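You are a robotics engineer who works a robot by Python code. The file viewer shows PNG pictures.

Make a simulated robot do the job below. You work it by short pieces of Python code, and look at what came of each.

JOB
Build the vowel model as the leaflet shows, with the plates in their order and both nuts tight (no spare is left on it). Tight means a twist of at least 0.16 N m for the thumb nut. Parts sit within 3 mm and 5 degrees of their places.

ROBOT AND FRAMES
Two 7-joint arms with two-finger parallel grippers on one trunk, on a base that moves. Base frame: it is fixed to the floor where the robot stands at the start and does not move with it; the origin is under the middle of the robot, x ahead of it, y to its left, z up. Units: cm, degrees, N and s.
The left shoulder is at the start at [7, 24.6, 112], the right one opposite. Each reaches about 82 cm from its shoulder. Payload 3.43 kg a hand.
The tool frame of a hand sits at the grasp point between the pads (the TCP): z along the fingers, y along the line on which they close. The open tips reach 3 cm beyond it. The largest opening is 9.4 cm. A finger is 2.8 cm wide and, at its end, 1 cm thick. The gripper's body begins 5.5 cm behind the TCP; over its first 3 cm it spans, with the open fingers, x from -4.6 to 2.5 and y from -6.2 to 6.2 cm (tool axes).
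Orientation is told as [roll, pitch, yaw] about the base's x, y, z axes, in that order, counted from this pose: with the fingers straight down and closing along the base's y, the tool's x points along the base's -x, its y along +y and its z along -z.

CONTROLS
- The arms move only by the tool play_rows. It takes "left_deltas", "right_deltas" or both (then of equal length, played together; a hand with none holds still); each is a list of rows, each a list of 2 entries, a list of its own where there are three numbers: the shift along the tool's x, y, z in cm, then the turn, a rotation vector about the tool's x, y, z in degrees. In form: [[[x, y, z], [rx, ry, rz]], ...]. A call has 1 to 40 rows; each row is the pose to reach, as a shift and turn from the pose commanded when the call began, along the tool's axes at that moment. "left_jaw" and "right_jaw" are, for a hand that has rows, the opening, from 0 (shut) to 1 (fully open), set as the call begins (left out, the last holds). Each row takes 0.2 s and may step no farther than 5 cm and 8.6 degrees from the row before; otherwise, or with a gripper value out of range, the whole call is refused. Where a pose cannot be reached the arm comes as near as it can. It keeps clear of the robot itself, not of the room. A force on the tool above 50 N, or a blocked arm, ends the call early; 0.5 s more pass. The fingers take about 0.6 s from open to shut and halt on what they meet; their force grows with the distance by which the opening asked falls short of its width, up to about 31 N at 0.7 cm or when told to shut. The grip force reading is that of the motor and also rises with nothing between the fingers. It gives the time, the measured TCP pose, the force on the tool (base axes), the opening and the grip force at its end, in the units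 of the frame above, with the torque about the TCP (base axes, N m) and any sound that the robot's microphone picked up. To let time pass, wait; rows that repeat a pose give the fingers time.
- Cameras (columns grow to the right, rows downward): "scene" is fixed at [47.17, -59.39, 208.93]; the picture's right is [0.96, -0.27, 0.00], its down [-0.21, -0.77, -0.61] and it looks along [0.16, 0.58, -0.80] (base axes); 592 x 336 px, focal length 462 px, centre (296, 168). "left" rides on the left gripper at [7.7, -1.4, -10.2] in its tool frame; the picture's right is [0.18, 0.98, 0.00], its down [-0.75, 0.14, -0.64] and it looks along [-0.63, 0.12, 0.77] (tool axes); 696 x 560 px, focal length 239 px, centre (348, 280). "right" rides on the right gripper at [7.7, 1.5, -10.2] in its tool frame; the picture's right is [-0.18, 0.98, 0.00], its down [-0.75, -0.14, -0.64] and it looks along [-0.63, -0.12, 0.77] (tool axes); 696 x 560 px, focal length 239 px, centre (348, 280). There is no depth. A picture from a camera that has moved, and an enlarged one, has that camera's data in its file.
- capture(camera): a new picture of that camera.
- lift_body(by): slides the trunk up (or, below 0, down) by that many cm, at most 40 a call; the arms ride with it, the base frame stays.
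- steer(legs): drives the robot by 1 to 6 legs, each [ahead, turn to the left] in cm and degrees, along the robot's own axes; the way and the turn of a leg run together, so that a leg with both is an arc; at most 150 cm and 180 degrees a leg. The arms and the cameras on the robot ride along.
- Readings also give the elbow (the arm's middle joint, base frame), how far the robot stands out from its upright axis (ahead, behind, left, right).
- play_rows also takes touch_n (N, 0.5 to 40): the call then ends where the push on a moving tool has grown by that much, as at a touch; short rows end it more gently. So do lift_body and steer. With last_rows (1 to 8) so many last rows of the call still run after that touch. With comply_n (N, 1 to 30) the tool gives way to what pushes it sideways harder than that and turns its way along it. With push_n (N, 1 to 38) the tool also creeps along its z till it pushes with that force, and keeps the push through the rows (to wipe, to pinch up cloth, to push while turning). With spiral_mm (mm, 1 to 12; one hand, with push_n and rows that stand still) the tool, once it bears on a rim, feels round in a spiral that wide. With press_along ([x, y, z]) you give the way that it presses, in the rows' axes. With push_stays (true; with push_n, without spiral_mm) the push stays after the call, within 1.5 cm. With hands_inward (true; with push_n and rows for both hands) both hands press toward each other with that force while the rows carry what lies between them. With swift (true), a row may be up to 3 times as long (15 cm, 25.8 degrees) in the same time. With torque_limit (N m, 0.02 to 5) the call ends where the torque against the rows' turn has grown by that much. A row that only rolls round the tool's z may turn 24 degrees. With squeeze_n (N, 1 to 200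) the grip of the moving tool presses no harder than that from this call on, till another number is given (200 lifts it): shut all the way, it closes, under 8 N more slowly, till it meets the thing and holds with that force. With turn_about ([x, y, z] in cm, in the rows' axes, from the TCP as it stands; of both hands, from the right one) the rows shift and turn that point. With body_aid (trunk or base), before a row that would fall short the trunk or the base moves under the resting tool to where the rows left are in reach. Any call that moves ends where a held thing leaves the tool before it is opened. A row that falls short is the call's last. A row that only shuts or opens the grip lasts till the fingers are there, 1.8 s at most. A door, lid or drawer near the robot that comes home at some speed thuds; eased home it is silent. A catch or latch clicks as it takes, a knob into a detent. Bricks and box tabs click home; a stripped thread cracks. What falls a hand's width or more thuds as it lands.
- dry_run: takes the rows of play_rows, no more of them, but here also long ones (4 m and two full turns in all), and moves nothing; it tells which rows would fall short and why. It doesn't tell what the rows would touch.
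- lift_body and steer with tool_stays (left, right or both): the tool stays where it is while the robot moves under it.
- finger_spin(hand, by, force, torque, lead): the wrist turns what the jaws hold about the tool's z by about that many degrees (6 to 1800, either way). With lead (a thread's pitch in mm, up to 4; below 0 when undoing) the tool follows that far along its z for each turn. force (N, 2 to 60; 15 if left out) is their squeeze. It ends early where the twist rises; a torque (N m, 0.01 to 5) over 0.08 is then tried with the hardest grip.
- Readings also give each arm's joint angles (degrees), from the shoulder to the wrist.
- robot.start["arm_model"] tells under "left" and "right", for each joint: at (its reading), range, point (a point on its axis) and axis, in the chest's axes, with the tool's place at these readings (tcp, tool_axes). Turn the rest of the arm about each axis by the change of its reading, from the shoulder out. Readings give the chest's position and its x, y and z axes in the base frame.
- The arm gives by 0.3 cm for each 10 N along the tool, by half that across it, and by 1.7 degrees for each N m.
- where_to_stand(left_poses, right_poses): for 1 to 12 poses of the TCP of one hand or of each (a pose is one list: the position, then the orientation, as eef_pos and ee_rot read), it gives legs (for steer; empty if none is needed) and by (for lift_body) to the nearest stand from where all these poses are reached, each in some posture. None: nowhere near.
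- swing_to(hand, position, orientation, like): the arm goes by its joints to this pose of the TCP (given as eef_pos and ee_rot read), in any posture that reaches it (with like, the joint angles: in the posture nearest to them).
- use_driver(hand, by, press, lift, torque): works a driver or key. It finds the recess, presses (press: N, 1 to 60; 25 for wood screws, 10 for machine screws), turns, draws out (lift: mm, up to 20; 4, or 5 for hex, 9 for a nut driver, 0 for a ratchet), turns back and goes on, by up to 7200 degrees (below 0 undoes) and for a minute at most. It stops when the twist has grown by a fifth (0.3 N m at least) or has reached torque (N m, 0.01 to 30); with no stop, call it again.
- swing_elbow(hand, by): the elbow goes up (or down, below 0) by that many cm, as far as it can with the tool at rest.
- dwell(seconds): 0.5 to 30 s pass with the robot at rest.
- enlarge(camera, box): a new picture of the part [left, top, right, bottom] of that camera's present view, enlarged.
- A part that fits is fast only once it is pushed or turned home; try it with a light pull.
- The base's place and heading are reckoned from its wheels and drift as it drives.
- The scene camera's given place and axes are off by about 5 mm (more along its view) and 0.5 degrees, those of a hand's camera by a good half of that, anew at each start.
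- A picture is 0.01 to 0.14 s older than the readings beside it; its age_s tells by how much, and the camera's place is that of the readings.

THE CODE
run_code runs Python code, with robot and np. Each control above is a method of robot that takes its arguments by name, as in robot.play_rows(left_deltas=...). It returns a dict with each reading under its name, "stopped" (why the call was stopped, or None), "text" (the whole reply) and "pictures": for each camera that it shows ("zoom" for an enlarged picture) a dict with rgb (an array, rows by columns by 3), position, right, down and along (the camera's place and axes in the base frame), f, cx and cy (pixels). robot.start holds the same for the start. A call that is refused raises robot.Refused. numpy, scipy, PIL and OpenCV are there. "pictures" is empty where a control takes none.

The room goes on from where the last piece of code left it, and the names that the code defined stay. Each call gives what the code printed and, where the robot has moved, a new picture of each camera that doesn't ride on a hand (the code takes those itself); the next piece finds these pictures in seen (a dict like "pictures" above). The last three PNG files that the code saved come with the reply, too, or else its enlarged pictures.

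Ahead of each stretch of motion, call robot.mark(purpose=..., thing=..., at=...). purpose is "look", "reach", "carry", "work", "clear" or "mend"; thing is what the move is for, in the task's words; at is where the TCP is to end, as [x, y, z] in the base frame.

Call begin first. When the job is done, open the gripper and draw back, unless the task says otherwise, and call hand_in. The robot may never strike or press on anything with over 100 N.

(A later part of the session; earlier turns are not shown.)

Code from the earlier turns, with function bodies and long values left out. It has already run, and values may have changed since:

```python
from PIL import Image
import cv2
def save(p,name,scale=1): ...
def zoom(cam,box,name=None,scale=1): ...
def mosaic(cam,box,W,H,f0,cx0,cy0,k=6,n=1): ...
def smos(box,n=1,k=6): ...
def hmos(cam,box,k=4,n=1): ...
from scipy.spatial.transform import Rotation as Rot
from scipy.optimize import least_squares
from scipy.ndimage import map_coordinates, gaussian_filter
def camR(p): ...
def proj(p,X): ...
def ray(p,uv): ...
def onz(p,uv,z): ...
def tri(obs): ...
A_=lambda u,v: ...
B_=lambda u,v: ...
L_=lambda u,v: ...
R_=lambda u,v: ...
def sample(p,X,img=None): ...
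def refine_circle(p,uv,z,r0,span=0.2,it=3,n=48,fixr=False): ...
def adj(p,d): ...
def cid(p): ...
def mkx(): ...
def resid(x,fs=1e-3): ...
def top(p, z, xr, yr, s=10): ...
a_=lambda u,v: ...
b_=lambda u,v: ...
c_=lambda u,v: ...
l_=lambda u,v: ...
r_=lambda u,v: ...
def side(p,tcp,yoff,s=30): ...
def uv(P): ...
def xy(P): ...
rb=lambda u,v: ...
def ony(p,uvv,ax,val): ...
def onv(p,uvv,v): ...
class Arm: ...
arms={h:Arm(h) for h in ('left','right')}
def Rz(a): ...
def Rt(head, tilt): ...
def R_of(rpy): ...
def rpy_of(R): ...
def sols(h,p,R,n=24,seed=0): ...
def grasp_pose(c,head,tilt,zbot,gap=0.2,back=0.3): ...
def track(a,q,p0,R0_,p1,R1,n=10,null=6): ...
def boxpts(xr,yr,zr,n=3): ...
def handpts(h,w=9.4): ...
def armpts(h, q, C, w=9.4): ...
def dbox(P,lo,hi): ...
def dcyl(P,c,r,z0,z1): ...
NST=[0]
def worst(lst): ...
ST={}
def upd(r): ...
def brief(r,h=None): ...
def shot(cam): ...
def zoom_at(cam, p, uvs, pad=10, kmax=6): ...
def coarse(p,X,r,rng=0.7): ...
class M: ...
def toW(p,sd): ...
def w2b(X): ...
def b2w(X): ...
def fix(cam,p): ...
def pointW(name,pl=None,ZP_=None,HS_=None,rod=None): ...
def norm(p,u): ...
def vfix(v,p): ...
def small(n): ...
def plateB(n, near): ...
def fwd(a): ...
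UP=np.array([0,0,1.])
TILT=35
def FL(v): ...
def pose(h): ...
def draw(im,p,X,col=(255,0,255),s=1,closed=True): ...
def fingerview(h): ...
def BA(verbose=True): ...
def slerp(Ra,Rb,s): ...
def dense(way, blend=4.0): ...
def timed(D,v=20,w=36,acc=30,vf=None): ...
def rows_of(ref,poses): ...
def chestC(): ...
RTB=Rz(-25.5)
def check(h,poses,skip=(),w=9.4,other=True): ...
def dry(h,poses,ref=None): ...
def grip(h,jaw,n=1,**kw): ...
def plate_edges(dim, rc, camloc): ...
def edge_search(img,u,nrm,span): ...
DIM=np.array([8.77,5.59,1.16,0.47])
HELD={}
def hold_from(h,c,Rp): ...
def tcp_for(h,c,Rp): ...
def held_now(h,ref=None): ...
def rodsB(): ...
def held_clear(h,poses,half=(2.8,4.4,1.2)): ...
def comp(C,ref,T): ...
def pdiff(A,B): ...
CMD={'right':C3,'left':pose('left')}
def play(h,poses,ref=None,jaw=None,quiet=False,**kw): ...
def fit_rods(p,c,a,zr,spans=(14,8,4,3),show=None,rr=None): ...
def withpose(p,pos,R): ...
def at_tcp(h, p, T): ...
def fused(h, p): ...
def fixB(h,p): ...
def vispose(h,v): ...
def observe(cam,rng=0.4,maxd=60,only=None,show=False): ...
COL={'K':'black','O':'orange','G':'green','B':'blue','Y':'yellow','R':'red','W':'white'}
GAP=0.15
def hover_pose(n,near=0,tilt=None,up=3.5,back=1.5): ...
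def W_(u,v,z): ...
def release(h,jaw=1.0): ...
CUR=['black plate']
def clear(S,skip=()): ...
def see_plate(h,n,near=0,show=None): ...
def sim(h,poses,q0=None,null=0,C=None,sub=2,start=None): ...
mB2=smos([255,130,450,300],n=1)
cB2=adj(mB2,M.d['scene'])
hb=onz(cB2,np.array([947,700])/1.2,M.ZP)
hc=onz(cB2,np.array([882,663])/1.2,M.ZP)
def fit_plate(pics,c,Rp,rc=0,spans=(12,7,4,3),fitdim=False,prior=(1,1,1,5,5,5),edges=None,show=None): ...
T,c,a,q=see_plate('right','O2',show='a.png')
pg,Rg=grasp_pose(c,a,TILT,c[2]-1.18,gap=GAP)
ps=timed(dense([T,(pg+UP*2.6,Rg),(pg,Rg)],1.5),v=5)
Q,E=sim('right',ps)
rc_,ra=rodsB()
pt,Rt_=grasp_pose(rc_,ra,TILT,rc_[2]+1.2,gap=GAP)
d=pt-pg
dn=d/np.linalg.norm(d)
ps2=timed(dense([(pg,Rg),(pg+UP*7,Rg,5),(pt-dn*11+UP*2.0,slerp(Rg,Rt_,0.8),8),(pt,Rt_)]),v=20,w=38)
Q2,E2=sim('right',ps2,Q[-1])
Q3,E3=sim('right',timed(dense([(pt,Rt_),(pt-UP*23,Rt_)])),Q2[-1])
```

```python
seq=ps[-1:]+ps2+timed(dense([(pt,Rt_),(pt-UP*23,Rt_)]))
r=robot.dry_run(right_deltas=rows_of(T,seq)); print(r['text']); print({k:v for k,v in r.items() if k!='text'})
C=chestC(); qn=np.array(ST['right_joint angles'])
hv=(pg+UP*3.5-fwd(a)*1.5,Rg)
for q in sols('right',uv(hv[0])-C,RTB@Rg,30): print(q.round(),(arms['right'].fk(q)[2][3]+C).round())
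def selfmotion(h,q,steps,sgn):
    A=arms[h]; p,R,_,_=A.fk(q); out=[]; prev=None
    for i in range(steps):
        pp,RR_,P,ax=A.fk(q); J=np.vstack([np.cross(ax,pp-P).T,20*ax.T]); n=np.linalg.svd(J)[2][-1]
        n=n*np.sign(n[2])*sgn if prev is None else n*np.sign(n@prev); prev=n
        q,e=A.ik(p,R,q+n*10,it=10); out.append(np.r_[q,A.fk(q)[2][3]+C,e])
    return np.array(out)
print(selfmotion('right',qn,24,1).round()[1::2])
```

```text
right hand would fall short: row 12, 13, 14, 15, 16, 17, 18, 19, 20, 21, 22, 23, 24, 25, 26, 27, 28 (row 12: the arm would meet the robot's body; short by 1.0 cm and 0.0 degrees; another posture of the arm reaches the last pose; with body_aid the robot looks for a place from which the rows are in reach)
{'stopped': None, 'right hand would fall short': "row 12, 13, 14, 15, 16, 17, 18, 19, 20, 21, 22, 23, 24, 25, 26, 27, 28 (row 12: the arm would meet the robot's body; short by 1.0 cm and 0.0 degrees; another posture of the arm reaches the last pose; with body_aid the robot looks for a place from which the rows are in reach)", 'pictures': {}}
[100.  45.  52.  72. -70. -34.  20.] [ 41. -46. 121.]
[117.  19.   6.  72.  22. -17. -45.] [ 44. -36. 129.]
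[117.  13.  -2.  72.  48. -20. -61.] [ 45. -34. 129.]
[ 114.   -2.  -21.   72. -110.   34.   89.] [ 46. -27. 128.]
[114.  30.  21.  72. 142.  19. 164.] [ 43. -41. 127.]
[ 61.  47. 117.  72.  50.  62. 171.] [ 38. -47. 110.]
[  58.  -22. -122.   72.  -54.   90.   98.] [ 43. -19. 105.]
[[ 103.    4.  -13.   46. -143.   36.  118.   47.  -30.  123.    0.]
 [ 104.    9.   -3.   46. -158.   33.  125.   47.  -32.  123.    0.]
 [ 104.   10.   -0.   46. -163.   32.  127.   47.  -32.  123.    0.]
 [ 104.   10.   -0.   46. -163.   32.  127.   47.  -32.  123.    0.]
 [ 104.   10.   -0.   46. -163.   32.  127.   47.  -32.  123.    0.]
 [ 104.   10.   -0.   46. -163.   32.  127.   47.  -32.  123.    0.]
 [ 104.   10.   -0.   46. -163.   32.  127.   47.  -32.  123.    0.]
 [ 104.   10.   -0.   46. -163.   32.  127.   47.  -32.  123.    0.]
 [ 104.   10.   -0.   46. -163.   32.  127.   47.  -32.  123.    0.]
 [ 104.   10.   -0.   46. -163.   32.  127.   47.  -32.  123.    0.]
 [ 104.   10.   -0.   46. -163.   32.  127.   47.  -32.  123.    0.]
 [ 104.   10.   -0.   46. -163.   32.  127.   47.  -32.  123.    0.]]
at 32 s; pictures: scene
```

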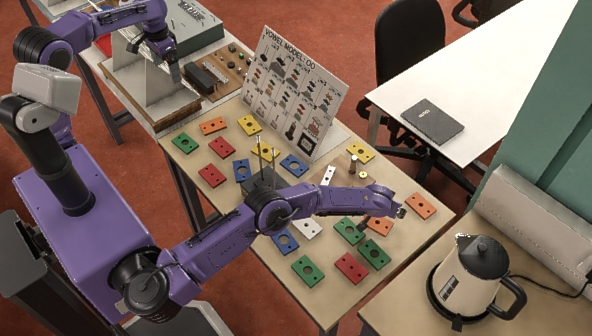

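```python
def swingcheck(h,qa,qb,held=None,n=13,verbose=True,skip=()):
    C=chestC(); L=[]; Hc=[]
    o='left' if h=='right' else 'right'; So=armpts(o,np.array(ST[o+'_joint angles'],float),C); dm=99
    for s in np.linspace(0,1,n):
        q=qa+(qb-qa)*s; p,R,P,_=arms[h].fk(q); S=armpts(h,q,C); 
        if held is not None:
            B=(boxpts((-2.8,2.8),(-4.4,4.4),(-1.2,0),5)@held[1].T+held[0])@R.T+p+C; S=np.vstack([S,np.c_[B,np.zeros(len(B))]])
        L.append(clear(S,skip)); dm=min(dm,(np.linalg.norm(S[:,None,:3]-So[None,:,:3],axis=-1)-S[:,None,3]-So[None,:,3]).min())
        if verbose: print('  ',(p+C).round(1),rpy_of(R).round(),worst(L[-1:]))
    print('  swing',worst(L),'other',round(dm,1))
heldn=(np.array([0.15,0,2.6]),Rt(0,35).T)
lift=timed(dense([(pg,Rg),(pg+UP*14-fwd(a)*4,Rg)])); Ql,El=sim('right',lift,Q[-1]); qa=Ql[-1]; print(qa.round())
tgt=pt+UP*2.5
for like in ([128,25,80,103,-55,-98,105],[140,18,65,103,-45,-80,92]):
    qb,e=arms['right'].ik(uv(tgt)-chestC(),RTB@Rt_,like); print(qb.round(),e,(arms['right'].fk(qb)[2][3]+chestC()).round()); swingcheck('right',qa,qb,heldn)
```

```text
[ 132.   -1.  -19.   83. -126.   36.   98.]
[127.  26.  80. 104. -61. -96. 106.] 8.942775544320191e-05 [ 40. -37. 135.]
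   [ 78.3 -35.9 102.4] [ -0. -35.  14.] {}
   [ 79.3 -32.1 100.7] [  2. -39.  12.] {}
   [ 79.7 -28.3  99.7] [  3. -41.   8.] {'board': 8.9}
   [ 79.7 -24.6  99.4] [  5. -43.   4.] {'mic': 7.8, 'board': 8.3}
   [ 79.2 -21.   99.7] [  7. -43.  -1.] {'mic': 7.3, 'board': 8.2, 'rods': 9.5}
   [ 78.3 -17.5 100.5] [  8. -43.  -4.] {'rods': 5.4, 'mic': 8.2, 'board': 9.0, 'box': 9.7}
   [ 76.9 -14.4 102. ] [  9. -42.  -7.] {'rods': 1.9, 'box': 9.5, 'mic': 9.9}
   [ 75.1 -11.6 104. ] [  9. -40.  -9.] {'rods': -0.1, 'box': 9.9}
   [ 73.   -9.2 106.5] [  8. -39.  -9.] {'rods': 0.2}
   [ 70.6  -7.3 109.6] [  7. -37.  -8.] {'rods': 0.6}
   [ 68.1  -6.1 113.1] [  5. -36.  -6.] {'rods': 1.8}
   [ 65.4  -5.5 116.9] [  3. -35.  -3.] {'rods': 0.4}
   [ 62.8  -5.6 120.9] [ -0. -35.   1.] {'rods': 3.7}
  swing {'rods': -0.1, 'mic': 7.3, 'board': 8.2, 'box': 9.5} other 24.8
[144.  21.  62. 104. -54. -77.  97.] 0.00274734600547652 [ 36. -35. 141.]
   [ 78.3 -35.9 102.4] [ -0. -35.  14.] {}
   [ 79.5 -32.8 102.3] [  1. -40.  12.] {}
   [ 80.3 -29.7 102.7] [  3. -43.   8.] {}
   [ 80.7 -26.7 103.4] [  5. -46.   4.] {}
   [ 80.6 -23.8 104.4] [  7. -47.  -1.] {}
   [ 79.9 -20.9 105.6] [  9. -47.  -5.] {'rods': 8.5}
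   [ 78.8 -18.  107.1] [ 10. -46.  -8.] {'rods': 5.1}
   [ 77.2 -15.3 108.8] [ 10. -45. -10.] {'rods': 2.1}
   [ 75.1 -12.7 110.8] [  9. -43. -10.] {'rods': 0.5}
   [ 72.5 -10.4 113. ] [  8. -41.  -9.] {'rods': 3.5}
   [ 69.6  -8.4 115.4] [  6. -39.  -7.] {'rods': 4.0}
   [ 66.3  -6.8 118.1] [  3. -37.  -4.] {'rods': 0.9}
   [ 62.8  -5.6 120.9] [ -0. -35.   1.] {'rods': 3.7}
  swing {'rods': 0.5} other 24.5
at 32 s; pictures: none, as the robot has not moved
```

```python
for like,up in (([100,45,52,72,-70,-34,20],5),([92,46,66,72,-68,-48,8],5),([108,38,36,72,-60,-22,15],5)):
    tg=pg+UP*up-fwd(a)*2
    qb,e=arms['right'].ik(uv(tg)-chestC(),RTB@Rg,like); print(qb.round(),e,(arms['right'].fk(qb)[2][3]+chestC()).round()); swingcheck('right',qn,qb,n=9)
    Q1,E1=sim('right',[(pg,Rg)]+ps2,qb); print('  carry',Q1[-1].round(),E1.max().round(2))
```

```text
[103.  46.  52.  74. -71. -36.  21.] 0.00048209126502487073 [ 40. -47. 122.]
   [ 86.7 -34.2  92. ] [ -0. -35.  15.] {'table': 3.8, 'board': 4.7}
   [ 86.5 -35.8  90. ] [  0. -40.  13.] {'table': 1.9, 'board': 5.7}
   [ 86.  -37.2  88.5] [ -1. -44.  12.] {'table': 0.4, 'board': 6.8, 'kettle': 8.8}
   [ 85.3 -38.1  87.4] [ -3. -46.  10.] {'table': -0.8, 'board': 7.7, 'kettle': 8.2}
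   [ 84.3 -38.5  86.8] [ -4. -45.   8.] {'table': -1.5, 'kettle': 8.1, 'board': 8.2}
   [ 83.3 -38.4  86.9] [ -4. -43.   7.] {'table': -1.4, 'board': 8.0, 'kettle': 8.4}
   [ 82.3 -37.6  87.9] [ -4. -40.   7.] {'table': -0.5, 'board': 7.3, 'kettle': 9.1}
   [ 81.3 -36.5  90. ] [ -2. -37.  10.] {'table': 1.7, 'board': 6.5}
   [ 80.3 -35.4  93.4] [ -0. -35.  14.] {'table': 5.2, 'board': 6.2}
  swing {'table': -1.5, 'board': 4.7, 'kettle': 8.1} other 38.8
  carry [148.  17.  55. 106. -55. -69.  95.] 0.01
[ 96.  49.  63.  74. -77. -41.  24.] 6.535880861389536e-05 [ 39. -47. 120.]
   [ 86.7 -34.2  92. ] [ -0. -35.  15.] {'table': 3.8, 'board': 4.7}
   [ 86.1 -35.4  88.9] [  1. -40.  13.] {'table': 0.8, 'board': 5.2}
   [ 85.3 -36.2  86.6] [  1. -43.  11.] {'table': -1.5, 'board': 5.8, 'kettle': 9.7}
   [ 84.4 -36.7  85. ] [ -0. -44.   8.] {'table': -2.3, 'board': 6.3, 'kettle': 9.6}
   [ 83.5 -36.7  84.4] [ -2. -44.   7.] {'table': -2.4, 'board': 6.3, 'kettle': 9.9}
   [ 82.6 -36.4  84.7] [ -2. -42.   6.] {'table': -2.4, 'board': 6.0}
   [ 81.8 -35.9  86.3] [ -2. -39.   7.] {'table': -1.9, 'board': 5.5}
   [ 81.  -35.4  89.2] [ -1. -36.   9.] {'table': 1.0, 'board': 5.3}
   [ 80.3 -35.4  93.4] [ -0. -35.  14.] {'table': 5.2, 'board': 6.2}
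  swing {'table': -2.4, 'board': 4.7, 'kettle': 9.6} other 38.8
  carry [138.  23.  66. 106. -60. -80. 101.] 0.01
[111.  40.  36.  74. -58. -27.  14.] 0.00044759360574629344 [ 41. -45. 125.]
   [ 86.7 -34.2  92. ] [ -0. -35.  15.] {'table': 3.8, 'board': 4.7}
   [ 87.  -36.1  91.4] [ -1. -41.  14.] {'table': 3.3, 'board': 6.3, 'kettle': 9.9}
   [ 86.9 -37.9  91. ] [ -3. -46.  13.] {'table': 2.8, 'board': 8.0, 'kettle': 8.2}
   [ 86.4 -39.4  90.5] [ -5. -48.  12.] {'table': 2.3, 'kettle': 7.0, 'board': 9.3}
   [ 85.5 -40.3  90.1] [ -7. -48.  10.] {'table': 1.8, 'kettle': 6.4}
   [ 84.4 -40.4  89.9] [ -8. -45.   9.] {'table': 1.5, 'kettle': 6.4}
   [ 83.  -39.5  90.2] [ -7. -42.   9.] {'table': 1.7, 'kettle': 7.2, 'board': 9.4}
   [ 81.7 -37.8  91.3] [ -4. -38.  10.] {'table': 2.8, 'board': 8.0, 'kettle': 8.9}
   [ 80.3 -35.4  93.4] [  0. -35.  14.] {'table': 5.2, 'board': 6.2}
  swing {'table': 1.5, 'board': 4.7, 'kettle': 6.4} other 38.8
  carry [162.   4.  40. 106. -39. -51.  80.] 0.01
at 32 s; pictures: none, as the robot has not moved
```

```python
def inhand(h,show=None,rc=0):
    p=shot(h); T=fused(h,p); cp,Rp=held_now(h,T); B=cp+boxpts((-2.8,2.8),(-4.4,4.4),(-1.2,0),2)@Rp.T
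    z=at_tcp(h,zoom_at(h,p,proj(at_tcp(h,p,T),B),pad=18),T)
    c2,R2,_,q=fit_plate([z],cp,Rp,prior=(1,1,0.5,3,3,3),show=show); HELD[h]=((c2-T[0])@T[1],T[1].T@R2)
    print('  in hand',HELD[h][0].round(2),'moved',((c2-cp)@Rp).round(2),Rot.from_matrix(Rp.T@R2).as_rotvec(degrees=True).round(2),'q',round(q,2)); return T,p,q
def descend_grip(h,n,T,c,a,jaw=None,tilt=None,via=2.4):
    pg,Rg=grasp_pose(c,a,TILT if tilt is None else tilt,c[2]-1.18,gap=GAP)
    robot.mark(purpose='reach',thing=CUR[0],at=FL(pg))
    ps=timed(dense([T,(pg+UP*via,Rg),(pg,Rg)],1.0),v=5)
    r=play(h,ps,T,jaw=jaw,touch_n=4)
    if r['stopped']: print('TOUCH on the way down'); return False
    r=robot.play_rows(**{h+'_deltas':[[[0,0,0],[0,0,0]]],h+'_jaw':0.0}); upd(r); print('  grip',r[h+'_gripper_width'],r[h+'_finger_force'],r[h+'_force'])
    HELD[h]=((c-pg)@Rg,Rg.T@Rz(a)); M.gone.add(n); return True
ok=descend_grip('right','O2',T,c,a)
if ok: inhand('right',show='a.png')
```

```text
t 34.9 stopped None
  right uv [ 82.18 -34.82  88.26] rot [0.0, -35.1, 40.0] F [0.2, 0.1, 0.1] T [0.0, 0.01, 0.03] w 9.38 ff 0.0 q [107.9, 4.9, -11.9, 63.2, -121.7, 26.9, 96.8]
  > right joints allow a turn about the tool's z of: [80.0, -290.0]
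   miss [-0.01  0.05 -0.1 ] [ 0.02 -0.1   0.22] vs cmd [-0.24 -0.11 -0.06] [-0.27  0.34  0.17]
  grip 8.73 31.0 [0.2, -0.9, 0.0]
  in hand [ 0.29 -0.01  2.33] moved [-0.08 -0.01  0.09] [-0.06  0.45 -0.23] q 0.78
at 36 s; pictures: scene, a.png
```

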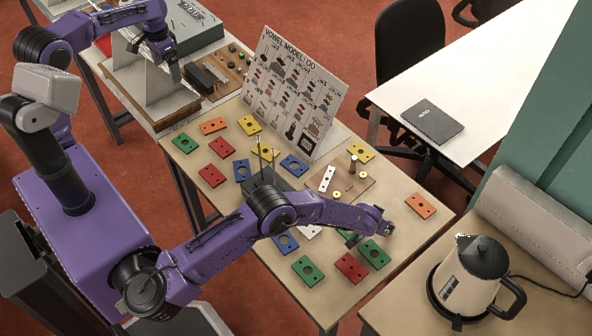

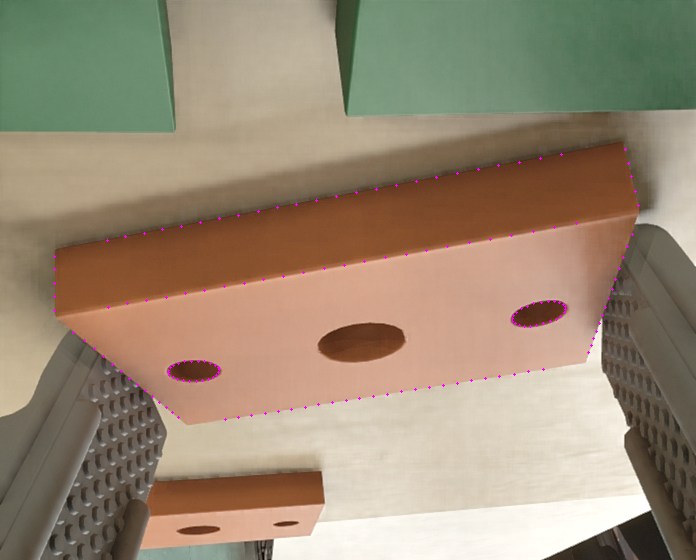

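```python
h='right'; p=shot(h); T=fused(h,p); cp,Rp=held_now(h,T); B=cp+boxpts((-2.8,2.8),(-4.4,4.4),(-1.2,0),2)@Rp.T
z=at_tcp(h,zoom_at(h,p,proj(at_tcp(h,p,T),B),pad=18),T); aa=np.degrees(np.arctan2(Rp[1,0],Rp[0,0]))
o=fit_plate([z],cp,Rz(aa),fitdim=True,prior=(1,1,1,0.03,0.03,3)); print(o[0]-cp,o[2:])
o=fit_plate([z],cp,Rz(aa),fitdim=True,prior=(1,1,1,3,3,3)); print(o[0]-cp,Rot.from_matrix(Rz(aa).T@o[1]).as_rotvec(degrees=True),o[2:])
CMD[h]=T
rc_,ra=rodsB(); pt,Rt_=tcp_for(h,rc_+UP*(1.2+1.3),Rz(ra))
pA=(T[0]+UP*16-fwd(35)*6,T[1]); lift=timed(dense([T,(T[0]+UP*6,T[1],5),pA])); Ql,El=sim(h,lift); qa=Ql[-1]; print(qa.round(),El.max())
pB=(W_(63.5,-21,120.5),Rt_)
qb,e=arms[h].ik(uv(pB[0])-chestC(),RTB@Rt_,[118,45,78,108,-62,-90,90]); print(qb.round(),e,(arms[h].fk(qb)[2][3]+chestC()).round()); swingcheck(h,qa,qb,HELD[h],n=9)
last=timed(dense([pB,(pt+UP*0.8+W_(0,-4,0),Rt_),(pt,Rt_)]))
Q1,E1=sim(h,last,qb); print(Q1[-1].round()); Q2,E2=sim(h,timed(dense([(pt,Rt_),(pt-UP*22.5,Rt_)])),Q1[-1]); print(Q2[-1].round(),(arms[h].fk(Q2[-1])[2][3]+chestC()).round())
```

```text
[ 0.008  0.003 -0.003] (array([8.784, 5.524, 1.198, 0.494]), 0.9683544303797469)
[ 0.008  0.002 -0.001] [0.043 0.286 0.035] (array([8.775, 5.572, 1.191, 0.495]), 0.9746835443037974)
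[ 138.   -0.  -18.   90. -127.   34.   97.] 0.009739403368487217
[126.  54.  79. 116. -65. -96.  90.] 0.007181910233181801 [ 34. -49. 130.]
   [ 76.2 -35.8 104.2] [  0. -35.  14.] {}
   [ 76.7 -31.4 100.7] [  4. -39.   9.] {}
   [ 76.3 -27.   99.2] [  7. -40.   3.] {'board': 8.6}
   [ 75.3 -23.   99.5] [  9. -40.  -2.] {'box': 8.4, 'board': 8.5}
   [ 73.8 -19.8 101.6] [ 10. -39.  -6.] {'rods': 6.8, 'box': 8.2, 'stack': 9.7}
   [ 71.8 -17.7 105.1] [ 10. -37.  -7.] {'rods': 4.1}
   [ 69.3 -17.2 109.7] [  8. -35.  -6.] {'rods': 2.4}
   [ 66.6 -18.3 115. ] [  5. -35.  -3.] {'rods': 3.4}
   [ 63.5 -21.  120.5] [  0. -35.   1.] {'rods': 7.0}
  swing {'rods': 2.4, 'box': 8.2, 'board': 8.5, 'stack': 9.7} other 36.9
[125.  27.  79. 106. -65. -94. 107.]
[ 104.   23.   64.  111. -101.  -79.  121.] [ 46. -36. 125.]
at 36 s; pictures: 240_zoom.png
```

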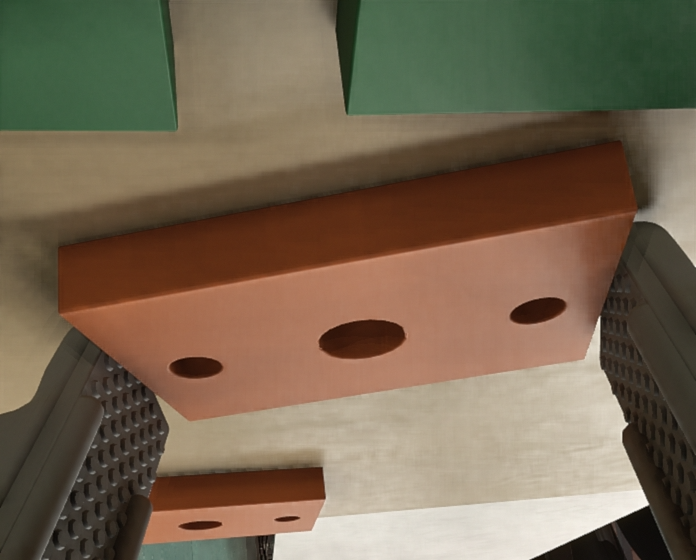

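```python
DIM=np.array([8.78,5.58,1.19,0.49]); inhand('right'); rc_,ra=rodsB(); pt,Rt_=tcp_for(h,rc_+UP*(1.2+1.3),Rz(ra))
pA=(W_(75,-34.5,115),slerp(T[1],Rt_,0.5)); lift=timed(dense([T,(T[0]+UP*7,T[1],6),pA])); Ql,El=sim(h,lift); qa=Ql[-1]; print(qa.round(),El.max()); dry(h,lift,T)
pB=(W_(67,-27,121),Rt_)
qb,e=arms[h].ik(uv(pB[0])-chestC(),RTB@Rt_,[128,55,72,110,-62,-84,72]); print(qb.round(),e,(arms[h].fk(qb)[2][3]+chestC()).round()); swingcheck(h,qa,qb,HELD[h],n=9)
last=timed(dense([pB,(pt+UP*0.8+W_(0,-4,0),Rt_),(pt,Rt_)]))
Q1,E1=sim(h,last,qb); print(Q1[-1].round()); Q2,E2=sim(h,timed(dense([(pt,Rt_),(pt-UP*22.5,Rt_)])),Q1[-1]); print(Q2[-1].round(),(arms[h].fk(Q2[-1])[2][3]+chestC()).round())
```

```text
in hand [ 0.28 -0.01  2.35] moved [ 0.02 -0.   -0.  ] [ 0.01 -0.03  0.05] q 0.99
[ 148.  -13.  -26.   91. -135.   47.  112.] 0.00994339185406855
  dry: every row is in reach
[132.  58.  70. 109. -65. -89.  76.] 0.0015171912545003682 [ 32. -50. 130.]
   [ 75.  -34.5 115. ] [  0. -35.   8.] {}
   [ 76.9 -31.3 110.1] [  3. -41.   7.] {}
   [ 77.8 -27.8 107.2] [  6. -45.   4.] {}
   [ 77.8 -24.8 106.3] [  9. -47.  -1.] {}
   [ 76.9 -22.5 107. ] [ 10. -47.  -5.] {}
   [ 75.4 -21.4 109.2] [  9. -44.  -7.] {'rods': 8.4}
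   [ 73.2 -21.7 112.5] [  7. -41.  -7.] {'rods': 8.3}
   [ 70.4 -23.5 116.6] [  4. -38.  -4.] {'rods': 9.9}
   [ 67. -27. 121.] [  0. -35.   1.] {}
  swing {'rods': 8.3} other 29.8
[132.  25.  72. 106. -63. -87. 105.]
[ 111.   19.   57.  111. -100.  -72.  123.] [ 45. -34. 128.]
at 36 s; pictures: scene, 242_zoom.png
```

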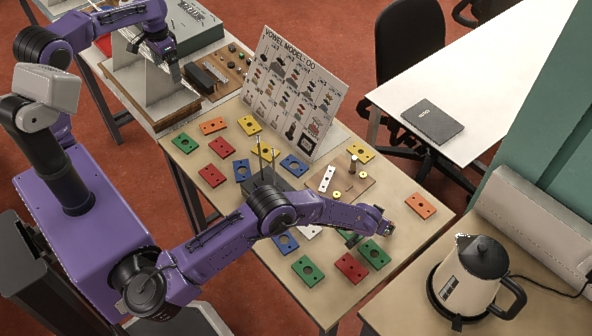

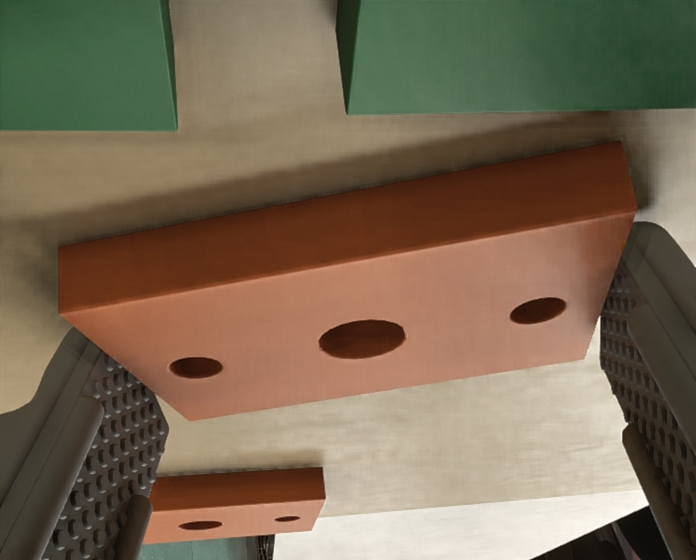

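```python
C=chestC(); A=arms[h]; res=[]
for ua,za in ((79,98),(77,102),(74,100),(72,104)):
    pA=(W_(ua,-35.5,za),T[1]); lift=timed(dense([T,(T[0]+UP*6,T[1],5),pA])); qa=sim(h,lift)[0][-1]
    for ub,vb in ((64,-27),(66,-31),(60,-25)):
        for like in ([132,58,70,109,-65,-89,76],[142,52,55,109,-62,-72,68]):
            qb,e=A.ik(np.array([ub,vb,120.])-C,RTB@Rt_,like); zs=[];L=[]
            for s in np.linspace(0,1,9):
                q=qa+(qb-qa)*s; zs.append(A.fk(q)[0][2]+C[2]); L.append(clear(armpts(h,q,C)))
            print((ua,za),(ub,vb),qb.round(),'sink',round(za-min(zs),1),worst(L))
```

```text
(79, 98) (64, -27) [134.  62.  69. 116. -65. -90.  79.] sink 1.8 {'board': 6.2, 'table': 7.7, 'rods': 9.7}
(79, 98) (64, -27) [149.  58.  51. 116. -63. -80.  75.] sink 0.0 {'board': 9.3, 'table': 9.8}
(79, 98) (66, -31) [132.  65.  69. 111. -66. -89.  71.] sink 1.6 {'board': 6.5, 'table': 8.0}
(79, 98) (66, -31) [148.  61.  51. 111. -63. -80.  68.] sink 0.0 {'board': 9.3, 'table': 9.8}
(79, 98) (60, -25) [137.  64.  69. 124. -63. -94.  87.] sink 2.1 {'board': 6.0, 'table': 7.3, 'rods': 7.6}
(79, 98) (60, -25) [154.  59.  51. 124. -61. -83.  82.] sink 0.0 {'board': 9.3, 'rods': 9.7, 'table': 9.8}
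(77, 102) (64, -27) [134.  62.  69. 116. -65. -90.  79.] sink 3.0 {'rods': 8.6, 'board': 8.7}
(77, 102) (64, -27) [149.  58.  51. 116. -63. -80.  75.] sink 0.4 {}
(77, 102) (66, -31) [132.  65.  69. 111. -66. -89.  71.] sink 2.8 {'board': 9.0}
(77, 102) (66, -31) [148.  61.  51. 111. -63. -80.  68.] sink 0.3 {}
(77, 102) (60, -25) [137.  64.  69. 124. -63. -94.  87.] sink 3.3 {'rods': 6.7, 'board': 8.6}
(77, 102) (60, -25) [154.  59.  51. 124. -61. -83.  82.] sink 0.4 {'rods': 9.3}
(74, 100) (64, -27) [134.  62.  69. 116. -65. -90.  79.] sink 1.5 {'rods': 8.1, 'board': 8.2}
(74, 100) (64, -27) [149.  58.  51. 116. -63. -80.  75.] sink 0.0 {}
(74, 100) (66, -31) [132.  65.  69. 111. -66. -89.  71.] sink 1.4 {'board': 8.4}
(74, 100) (66, -31) [148.  61.  51. 111. -63. -80.  68.] sink 0.0 {}
(74, 100) (60, -25) [137.  64.  69. 124. -63. -94.  87.] sink 1.7 {'rods': 6.3, 'board': 8.3, 'box': 9.3, 'table': 9.7}
(74, 100) (60, -25) [154.  59.  51. 124. -61. -83.  82.] sink 0.0 {'rods': 9.2}
(72, 104) (64, -27) [134.  62.  69. 116. -65. -90.  79.] sink 2.9 {'rods': 7.3}
(72, 104) (64, -27) [149.  58.  51. 116. -63. -80.  75.] sink 0.6 {}
(72, 104) (66, -31) [132.  65.  69. 111. -66. -89.  71.] sink 2.7 {'rods': 9.7}
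(72, 104) (66, -31) [148.  61.  51. 111. -63. -80.  68.] sink 0.5 {}
(72, 104) (60, -25) [137.  64.  69. 124. -63. -94.  87.] sink 3.2 {'rods': 5.4, 'box': 9.7}
(72, 104) (60, -25) [154.  59.  51. 124. -61. -83.  82.] sink 0.7 {'rods': 8.9}
at 36 s; pictures: none, as the robot has not moved
```

```python
robot.mark(purpose='carry',thing=CUR[0],at=FL(pt-UP*(M.rod[3]+1.3-M.rod[4]-1.2)))
pA=(W_(75,-35.3,99.5),T[1]); lift=timed(dense([T,(T[0]+UP*6,T[1],5),pA])); r=play(h,lift,T)
pB=(W_(64,-27,120),Rt_)
r=robot.swing_to(hand=h,position=FL(pB[0]),orientation=FL(rpy_of(pB[1])),like=[134,62,69,116,-65,-90,79]); brief(r,h); CMD[h]=pB; print(pdiff(pose(h),pB))
inhand(h,show='a.png'); pt,Rt_=tcp_for(h,rc_+UP*(1.2+1.3),Rz(ra))
last=timed(dense([pB,(pt+UP*0.8+W_(0,-4,0),Rt_),(pt,Rt_)])); check(h,last); held_clear(h,last)
```

```text
t 37.9 stopped None
  right uv [ 75.06 -35.3   99.64] rot [0.0, -35.2, 39.6] F [0.5, -0.1, -0.5] T [0.0, 0.01, 0.02] w 8.73 ff 31.3 q [135.6, 4.6, -13.3, 93.0, -121.0, 25.7, 90.8]
  > right joints allow a turn about the tool's z of: [90.0, -290.0]
   miss [ 0.06 -0.    0.14] [-0.07 -0.11  0.03] vs cmd [ 0.06 -0.    0.14] [-0.07 -0.11  0.03]
Traceback (most recent call last):
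  File "code45", line 5, in <module>
    r=robot.swing_to(hand=h,position=FL(pB[0]),orientation=FL(rpy_of(pB[1])),like=[134,62,69,116,-65,-90,79]); brief(r,h); CMD[h]=pB; print(pdiff(pose(h),pB))
Refused: it found no way there; nothing moved
at 38 s; pictures: scene
```

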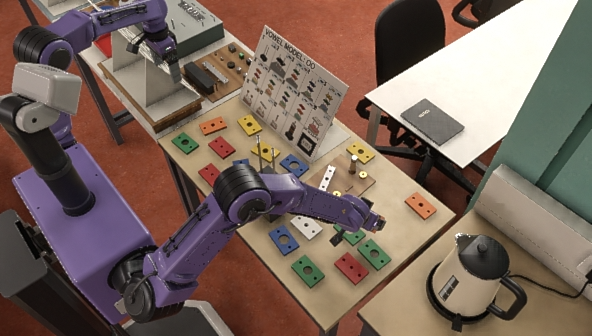

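```python
qa=np.array(ST['right_joint angles']); C=chestC(); print((A.fk(qa)[2][3]+C).round(1))
print(selfmotion('right',qa,20,1).round()[1::2])
pA=CMD[h]
for via in ((62,-22,104),(66,-22,106),(58,-24,103),(60,-20,100),(64,-28,104),(56,-22,108),(62,-30,100)):
    way=[pA,(W_(*via),slerp(pA[1],Rt_,0.8),8),(pt+W_(-2,-9,2.0),Rt_,6),(pt,Rt_)]
    ps=timed(dense(way),v=18); Q,E=sim(h,ps); print(via,Q[-1].round(),E.max().round(1),'max step',np.abs(np.diff(Q,axis=0)).max().round(),'j2min',Q[:,1].min().round())
```

```text
[ 40.7 -30.2 137.7]
[[ 137.   11.   -8.   93. -134.   20.  101.   40.  -33.  138.    0.]
 [ 137.   16.   -4.   93. -149.   17.  113.   39.  -35.  138.    0.]
 [ 138.   19.   -1.   93. -163.   15.  125.   39.  -37.  137.    0.]
 [ 138.   19.   -1.   93. -163.   15.  125.   39.  -37.  137.    0.]
 [ 138.   19.   -1.   93. -163.   15.  125.   39.  -37.  137.    0.]
 [ 138.   19.   -1.   93. -163.   15.  125.   39.  -37.  137.    0.]
 [ 138.   19.   -1.   93. -163.   15.  125.   39.  -37.  137.    0.]
 [ 138.   19.   -1.   93. -163.   15.  125.   39.  -37.  137.    0.]
 [ 138.   19.   -1.   93. -163.   15.  125.   39.  -37.  137.    0.]
 [ 138.   19.   -1.   93. -163.   15.  125.   39.  -37.  137.    0.]]
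(62, -22, 104) [ 169.  -22.   15.   97. -163.   45.  171.] 7.8 max step 20.0 j2min -22.0
(66, -22, 106) [ 169.  -22.   15.   97. -163.   45.  171.] 7.6 max step 17.0 j2min -22.0
(58, -24, 103) [160.   7.  43. 106. -43. -53.  83.] 0.0 max step 17.0 j2min 5.0
(60, -20, 100) [160.   7.  42. 106. -43. -53.  83.] 0.0 max step 17.0 j2min 5.0
(64, -28, 104) [ 169.  -22.   15.   97. -163.   45.  171.] 7.7 max step 16.0 j2min -22.0
(56, -22, 108) [158.   9.  45. 106. -46. -56.  86.] 0.0 max step 43.0 j2min -6.0
(62, -30, 100) [161.   6.  42. 106. -42. -52.  82.] 0.0 max step 16.0 j2min 5.0
at 38 s; pictures: none, as the robot has not moved
```

```python
way=[pA,(W_(60,-28,100),slerp(pA[1],Rt_,0.8),8),(pt+W_(-2,-9,2.0),Rt_,6),(pt,Rt_)]
ps=timed(dense(way),v=17); Q,E=sim(h,ps); print(Q.round()[::2]); check(h,ps); held_clear(h,ps)
r=robot.dry_run(right_deltas=rows_of(CMD[h],ps)); print(r['text'])
if 'every row is in reach' in r['text']:
    r=play(h,ps); print(uv(r['right_elbow']))
    print(selfmotion('right',np.array(ST['right_joint angles']),16,1).round()[1::2])
```

```text
[[ 136.    5.  -13.   93. -121.   26.   91.]
 [ 139.    6.  -11.   99. -117.   20.   89.]
 [ 149.   19.   -0.  115. -106.   -3.   82.]
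 [ 156.   29.    7.  128. -108.  -23.   95.]
 [ 165.   20.   12.  132.  -88.  -23.   90.]
 [ 169.   22.   21.  128.  -65.  -35.   78.]
 [ 169.   23.   31.  122.  -52.  -48.   77.]
 [ 165.   14.   39.  113.  -44.  -52.   79.]
 [ 161.    7.   42.  107.  -42.  -52.   82.]]
  check right 17 rows {'rods': 1.7} other arm 25.2 margin 5 err 0.0
  held {'rods': 1.3}
every row is in reach
t 41.8 stopped None
  right uv [ 62.89  -5.57 118.36] rot [0.0, -35.6, 26.8] F [-0.2, -0.4, -1.1] T [-0.01, 0.03, -0.01] w 8.73 ff 30.6 q [154.6, 12.7, 48.6, 106.3, -49.9, -60.5, 89.8]
  > right joints allow a turn about the tool's z of: [100.0, -280.0]
   miss [ 0.08  0.01 -0.06] [-0.05 -0.18  0.19] vs cmd [ 0.08  0.01 -0.06] [-0.05 -0.18  0.19]
[ 32.395 -31.384 144.13 ]
[[ 146.   19.   57.  106.  -57.  -71.   97.   36.  -34.  142.    0.]
 [ 136.   24.   68.  106.  -62.  -82.  102.   38.  -36.  138.    0.]
 [ 126.   27.   78.  106.  -65.  -93.  107.   41.  -38.  134.    0.]
 [ 115.   28.   89.  106.  -68. -105.  111.   43.  -38.  130.    0.]
 [ 104.   27.  101.  106.  -69. -117.  115.   45.  -38.  126.    0.]
 [  93.   24.  111.  106.  -70. -129.  119.   46.  -37.  122.    0.]
 [  84.   20.  121.  106.  -69. -142.  124.   47.  -35.  118.    0.]
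 [  77.   15.  128.  106.  -67. -157.  130.   47.  -33.  114.    0.]]
at 42 s; pictures: scene
```

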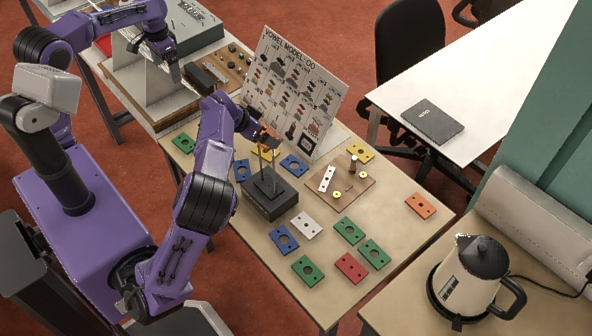

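```python
def carry_path(h,T,pt,Rt_,v=20):
    # lift straight, then one curve to above the rods, arriving from the side and slightly from above
    d=pt-T[0]; d[2]=0; L=np.linalg.norm(d); dn=d/L; k=min(12,max(L-1,L*0.8))
    way=[T,(T[0]+UP*6,T[1],4),(pt-dn*k+UP*2.0,slerp(T[1],Rt_,0.8),7),(pt,Rt_)]
    return timed(dense(way),v=v,w=38)
def leave_path(h,S,hv,v=22,mid=None):
    u0=uv(S[0]); uh=uv(hv[0]); sg=np.sign(uh[1]-u0[1]); b=(W_(u0[0]-6.5,u0[1],u0[2]+3),S[1],3); way=[S,b]
    if mid is not None: way+=[(W_(*m[:3]),slerp(S[1],hv[1],m[3]),8) for m in mid]
    way+=[(hv[0]+UP*2.5-(hv[0]-way[-1][0])*[1,1,0]/np.linalg.norm((hv[0]-way[-1][0])[:2])*3,slerp(S[1],hv[1],0.95),4),hv]
    return timed(dense(way),v=v)
def simcycles(h,q,items,k0,C=None,mids={}):
    rc_,ra=rodsB(); S=None; C=chestC() if C is None else C
    for n,k in [(None,k0)]+items:
        top=grasp_pose(rc_,ra,TILT,rc_[2]+1.3,gap=GAP); allq=[]; es=[]
        if n:
            hv,gp=hover_pose(n); pa=leave_path(h,S,hv,mid=mids.get(n))+[gp]; Q,E=sim(h,pa,q,C=C); q=Q[-1]; allq+=list(Q); es+=list(E); qg=q
            Q,E=sim(h,carry_path(h,gp,*top),q,C=C); q=Q[-1]; allq+=list(Q); es+=list(E)
        qt=q; S=grasp_pose(rc_,ra,TILT,M.rod[4]+1.2*(k-1),gap=GAP); Q,E=sim(h,timed(dense([top,S])),q,C=C); q=Q[-1]; allq+=list(Q); es+=list(E); allq=np.array(allq)
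        print(n,'grasp',qg.round() if n else '','top',qt.round(),'j6max',allq[:,5].max().round(),'margin',round(min(arms[h].margin(x) for x in allq)),'err',round(max(es),1))
    return q
qn=np.array(ST['right_joint angles'])
for q in (qn,np.array([132,25,72,106,-63,-87,104.])):
    q=A.ik(*A.fk(qn)[:2],q)[0]; print('from',q.round()); simcycles('right',q,[('G2',3),('B3',4),('R3',8)],2)
```

```text
from [155.  13.  49. 106. -50. -60.  90.]
None grasp  top [155.  13.  49. 106. -50. -60.  90.] j6max -35.0 margin 15 err 0.0
G2 grasp [ 138.   40.   -0.  133. -155.  -40.  140.] top [157.  10.  46. 106. -47. -58.  87.] j6max -12.0 margin 1 err 0.0
B3 grasp [ 131.    4.   17.  130. -133.  -45.  166.] top [157.  11.  46. 106. -47. -58.  87.] j6max -17.0 margin 1 err 0.0
R3 grasp [ 133.   41.    1.  109. -151.  -17.  120.] top [ 169.  -22.   14.   97. -163.   46.  171.] j6max 49.0 margin 1 err 6.4
from [132.  25.  72. 106. -63. -87. 104.]
None grasp  top [132.  25.  72. 106. -63. -87. 104.] j6max -72.0 margin 31 err 0.0
G2 grasp [ 123.   77.   24.  133. -135.  -56.   97.] top [143.  20.  61. 106. -58. -75.  99.] j6max -56.0 margin 2 err 0.0
B3 grasp [ 121.   27.   28.  130. -124.  -62.  146.] top [152.  15.  52. 106. -52. -65.  92.] j6max -43.0 margin 7 err 0.0
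R3 grasp [ 132.   47.    5.  109. -139.  -20.  104.] top [ 169.  -22.   14.   97. -163.   46.  171.] j6max 49.0 margin 1 err 6.4
at 42 s; pictures: none, as the robot has not moved
```

```python
r=robot.swing_elbow(hand='right',by=-13); brief(r,'right'); print(uv(r['right_elbow']),pdiff(pose('right'),CMD['right']))
def align(h,show=None,zr=None):
    # plate and rods in the same hand picture
    p=shot(h); T=fused(h,p); cp,Rp=held_now(h,T); rc_,ra=rodsB()
    B=cp+boxpts((-2.8,2.8),(-4.4,4.4),(-1.2,0),2)@Rp.T
    z=at_tcp(h,zoom_at(h,p,proj(at_tcp(h,p,T),B),pad=18),T)
    c2,R2,_,q=fit_plate([z],cp,Rp,prior=(1,1,0.5,3,3,3)); HELD[h]=((c2-T[0])@T[1],T[1].T@R2)
    top=M.rod[4]+1.2*NST[0]; zt=M.rod[3]
    if top<105: zr_,rr=(max(top+1.0,103),zt-3.8),0.39
    else: zr_,rr=(max(zt-3.0,top+0.6),zt-1.2),0.395
    B=np.vstack([B,[rc_+g*3.8*fwd(ra+90)+UP*(zr_[0]-0.5-zt) for g in (1,-1)]])
    z2=at_tcp(h,zoom_at(h,p,proj(at_tcp(h,p,T),B),pad=14),T)
    ro,q2=fit_rods(z2,rc_,ra,zr_,rr=rr,show=show)
    e=Rot.from_matrix(Rz(ra).T@R2).as_rotvec(degrees=True)
    print('  in hand',HELD[h][0].round(2),'moved',((c2-cp)@Rp).round(2),'q',round(q,2),'| rods-map',uv(ro-rc_).round(2),'q',round(q2,2),'| plate-rods',uv(c2-ro).round(2),e.round(2))
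    ok=q>0.6 and q2>0.45 and np.linalg.norm(ro-rc_)<0.35 and np.linalg.norm((c2-ro)[:2])<0.7 and np.abs(e).max()<3
    return ok,T,ro,ra
def slide(h,T,ro,ra):
    seat=np.r_[ro[:2],M.rod[4]+1.2*(NST[0]+1)]
    pt,Rt_=tcp_for(h,seat,Rz(ra)); top_=np.r_[pt[:2],T[0][2]]
    ps=timed(dense([T,(top_-UP*0.8,Rt_),(pt-UP*0.45,Rt_)],0.3),v=5,acc=12)
    r=play(h,ps,T,touch_n=3,quiet=True); dz=pose(h)[0][2]-pt[2]
    print('  slide t',r['time_s'],'touch' if r['stopped'] else 'NO TOUCH','seat miss',round(dz,2),'F',r[h+'_force'],'q',r[h+'_joint angles'],'w',r[h+'_gripper_width'])
    if r['stopped'] and 'changed by as much' not in r['stopped']: print(r['stopped'])
    return bool(r['stopped']) and abs(dz)<0.3
ok,T,ro,ra=align('right',show='a.png'); print(ok)
```

```text
t 43.4 stopped None
  right uv [ 62.86  -5.59 118.4 ] rot [0.0, -35.6, 26.8] F [-0.1, 0.2, -0.1] T [0.03, 0.01, -0.02] w 8.73 ff 30.8 q [116.2, 27.7, 88.0, 106.3, -67.3, -103.3, 110.3]
[ 42.652 -38.381 130.29 ] (array([ 0.05, -0.01, -0.02]), array([-0.05, -0.18,  0.19]))
  in hand [ 0.28 -0.01  2.36] moved [ 0.01  0.   -0.01] q 0.96 | rods-map [0.02 0.02 0.  ] q 0.82 | plate-rods [-0.02 -0.05  2.51] [-0.05 -0.1   0.28]
True
at 43 s; pictures: scene, a.png
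```

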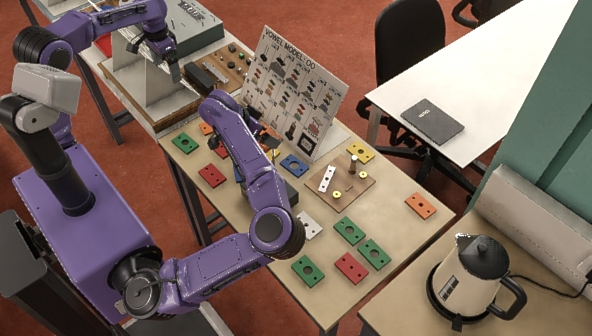

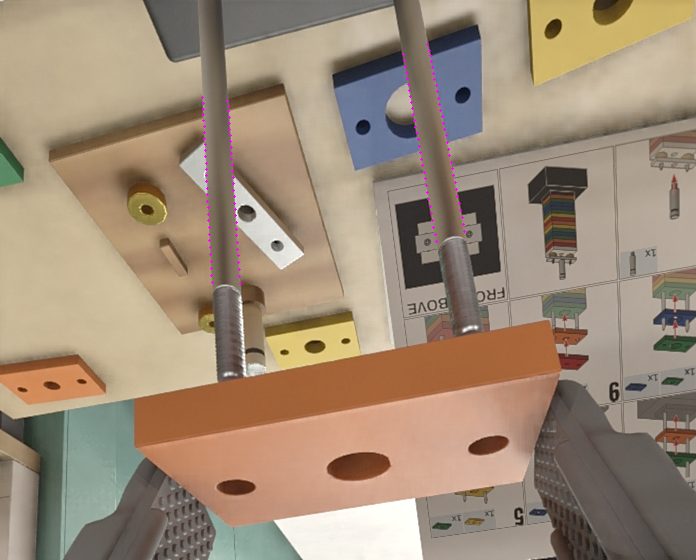

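```python
ok=slide('right',T,ro,ra); print(ok)
def look_seat(h,name='a.png'):
    z=zoom(h,[215,100,481,314]); Image.fromarray((np.clip(z['rgb']/230.,0,1)**0.8*255).astype(np.uint8)).save(name)
look_seat('right')
hv,gp=hover_pose('G2'); NST[0]+=1; ps=leave_path('right',CMD['right'],hv); check('right',ps); NST[0]-=1; Q,E=sim('right',ps); print(Q[-1].round(),Q[:,3].max(),E.max()); dry('right',ps,CMD['right'])
```

```text
slide t 53.6 touch seat miss 0.08 F [0.3, 0.5, 0.2] q [94.1, 26.4, 73.5, 110.9, -102.8, -88.0, 119.4] w 8.73
True
  check right 12 rows {'stack': 0.2, 'rods': 1.1, 'box': 1.6, 'table': 3.7} other arm 29.9 margin 2 err 0.0
[  94.   89.   60.  139. -126.  -66.   86.] 141.67249826962308 0.001723697727474496
  dry: every row is in reach
at 54 s; pictures: scene, a.png
```

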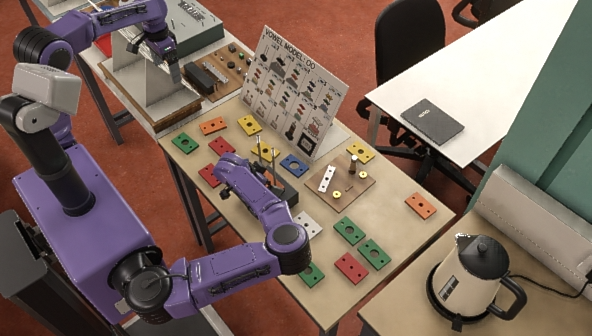

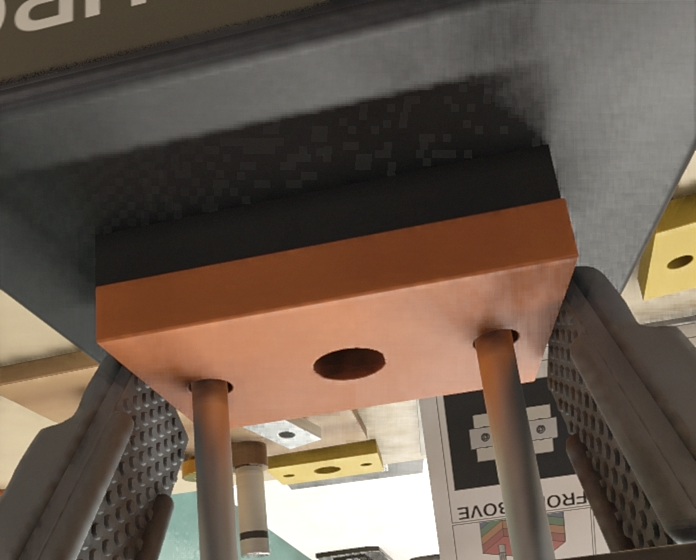

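```python
def go_next(h,n,ps,gp,near=0,show='a.png',jaw=None):
    CUR[0]=COL[n[0]]+' plate'; robot.mark(purpose='reach',thing=CUR[0],at=FL(gp[0]))
    r=play(h,ps,jaw=jaw); return see_plate(h,n,near,show=show)
release('right'); NST[0]+=1
hv,gp=hover_pose('G2',back=0); ps=leave_path('right',CMD['right'],hv)
T,c,a,q=go_next('right','G2',ps,gp)
```

```text
released 9.37 [-0.4, 0.0, -0.4] None
t 57.0 stopped None
  right uv [ 55.06 -32.61  91.86] rot [0.0, -35.1, 25.2] F [-1.0, 0.4, -0.6] T [0.0, 0.0, -0.01] w 9.37 ff 0.0 q [98.0, 87.2, 57.6, 137.2, -124.2, -65.3, 85.9]
  > right joints allow a turn about the tool's z of: [80.0, -260.0]
   miss [-0.1  -0.09  0.05] [-0.   -0.1   0.06] vs cmd [-0.1  -0.09  0.05] [-0.   -0.1   0.06]
  plate G2 off map [ 0.05  0.06 -0.03] [0.06 0.48 0.01] q 0.99
at 57 s; pictures: scene, a.png
```

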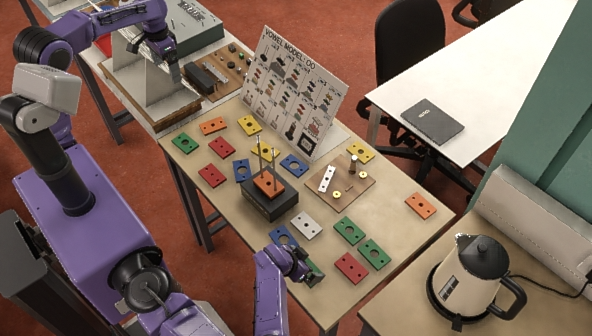

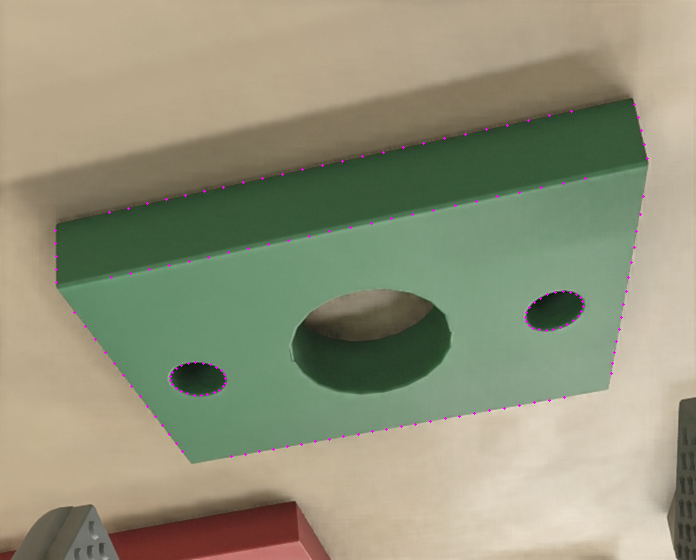

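```python
def plan_carry(h,way=None,v=20):
    T,p,q=inhand(h); CMD[h]=T; rc_,ra=rodsB(); pt,Rt_=tcp_for(h,rc_+UP*(1.2+1.3),Rz(ra))
    ps=carry_path(h,T,pt,Rt_,v) if way is None else timed(dense([T,(T[0]+UP*5,T[1],4)]+[(W_(*m[:3]),slerp(T[1],Rt_,m[3]),7) for m in way]+[(pt,Rt_)]),v=v,w=38)
    w1,dm=check(h,ps,skip=('table',)); w2=held_clear(h,ps); Q,E=sim(h,ps); mg=min(arms[h].margin(x) for x in Q)
    print('  sim end',Q[-1].round(),'j4max',Q[:,3].max().round(),'j6max',Q[:,5].max().round(),'margin',round(mg),'err',E.max().round(2))
    r=robot.dry_run(**{h+'_deltas':rows_of(T,ps)}); print('  dry',r['text'][:300])
    ok=q>0.6 and min(list(w1.values())+[9])>1.0 and min(list(w2.values())+[9])>1.0 and dm>3 and 'every row is in reach' in r['text'] and Q[:,5].max()<-15
    return ok,ps
def do_carry(h,ps):
    robot.mark(purpose='carry',thing=CUR[0],at=FL(ps[-1][0]-UP*(M.rod[3]+1.3-M.rod[4]-1.2*NST[0])))
    r=play(h,ps); return r['stopped'] is None
ok=descend_grip('right','G2',T,c,a)
if ok: ok,ps=plan_carry('right',way=[(61,-22,108,0.5),(62.5,-15,120.5,0.9)]); print(ok)
```

```text
t 58.9 stopped None
  right uv [ 55.25 -32.53  88.27] rot [0.0, -35.1, 25.1] F [-0.1, 0.5, 0.1] T [-0.03, 0.01, 0.01] w 9.37 ff 0.0 q [94.5, 83.1, 54.4, 133.5, -132.5, -61.0, 90.8]
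  > right joints allow a turn about the tool's z of: [80.0, -330.0]
   miss [ 0.03 -0.07 -0.03] [-0.   -0.1  -0.06] vs cmd [-0.08 -0.1  -0.02] [-0.08 -0.16 -0.07]
  grip 8.74 31.2 [-0.1, 0.1, -0.3]
  in hand [ 0.22 -0.01  2.37] moved [ 0.   -0.01  0.1 ] [0.08 0.33 0.07] q 0.98
  check right 15 rows {'rods': 1.5} other arm 25.4 margin 6 err 0.0
  held {'rods': 1.3}
  sim end [124.  26.  80. 106. -65. -95. 108.] j4max 138.0 j6max -61.0 margin 6 err 0.0
  dry every row is in reach
True
at 60 s; pictures: scene, 268_zoom.png
```

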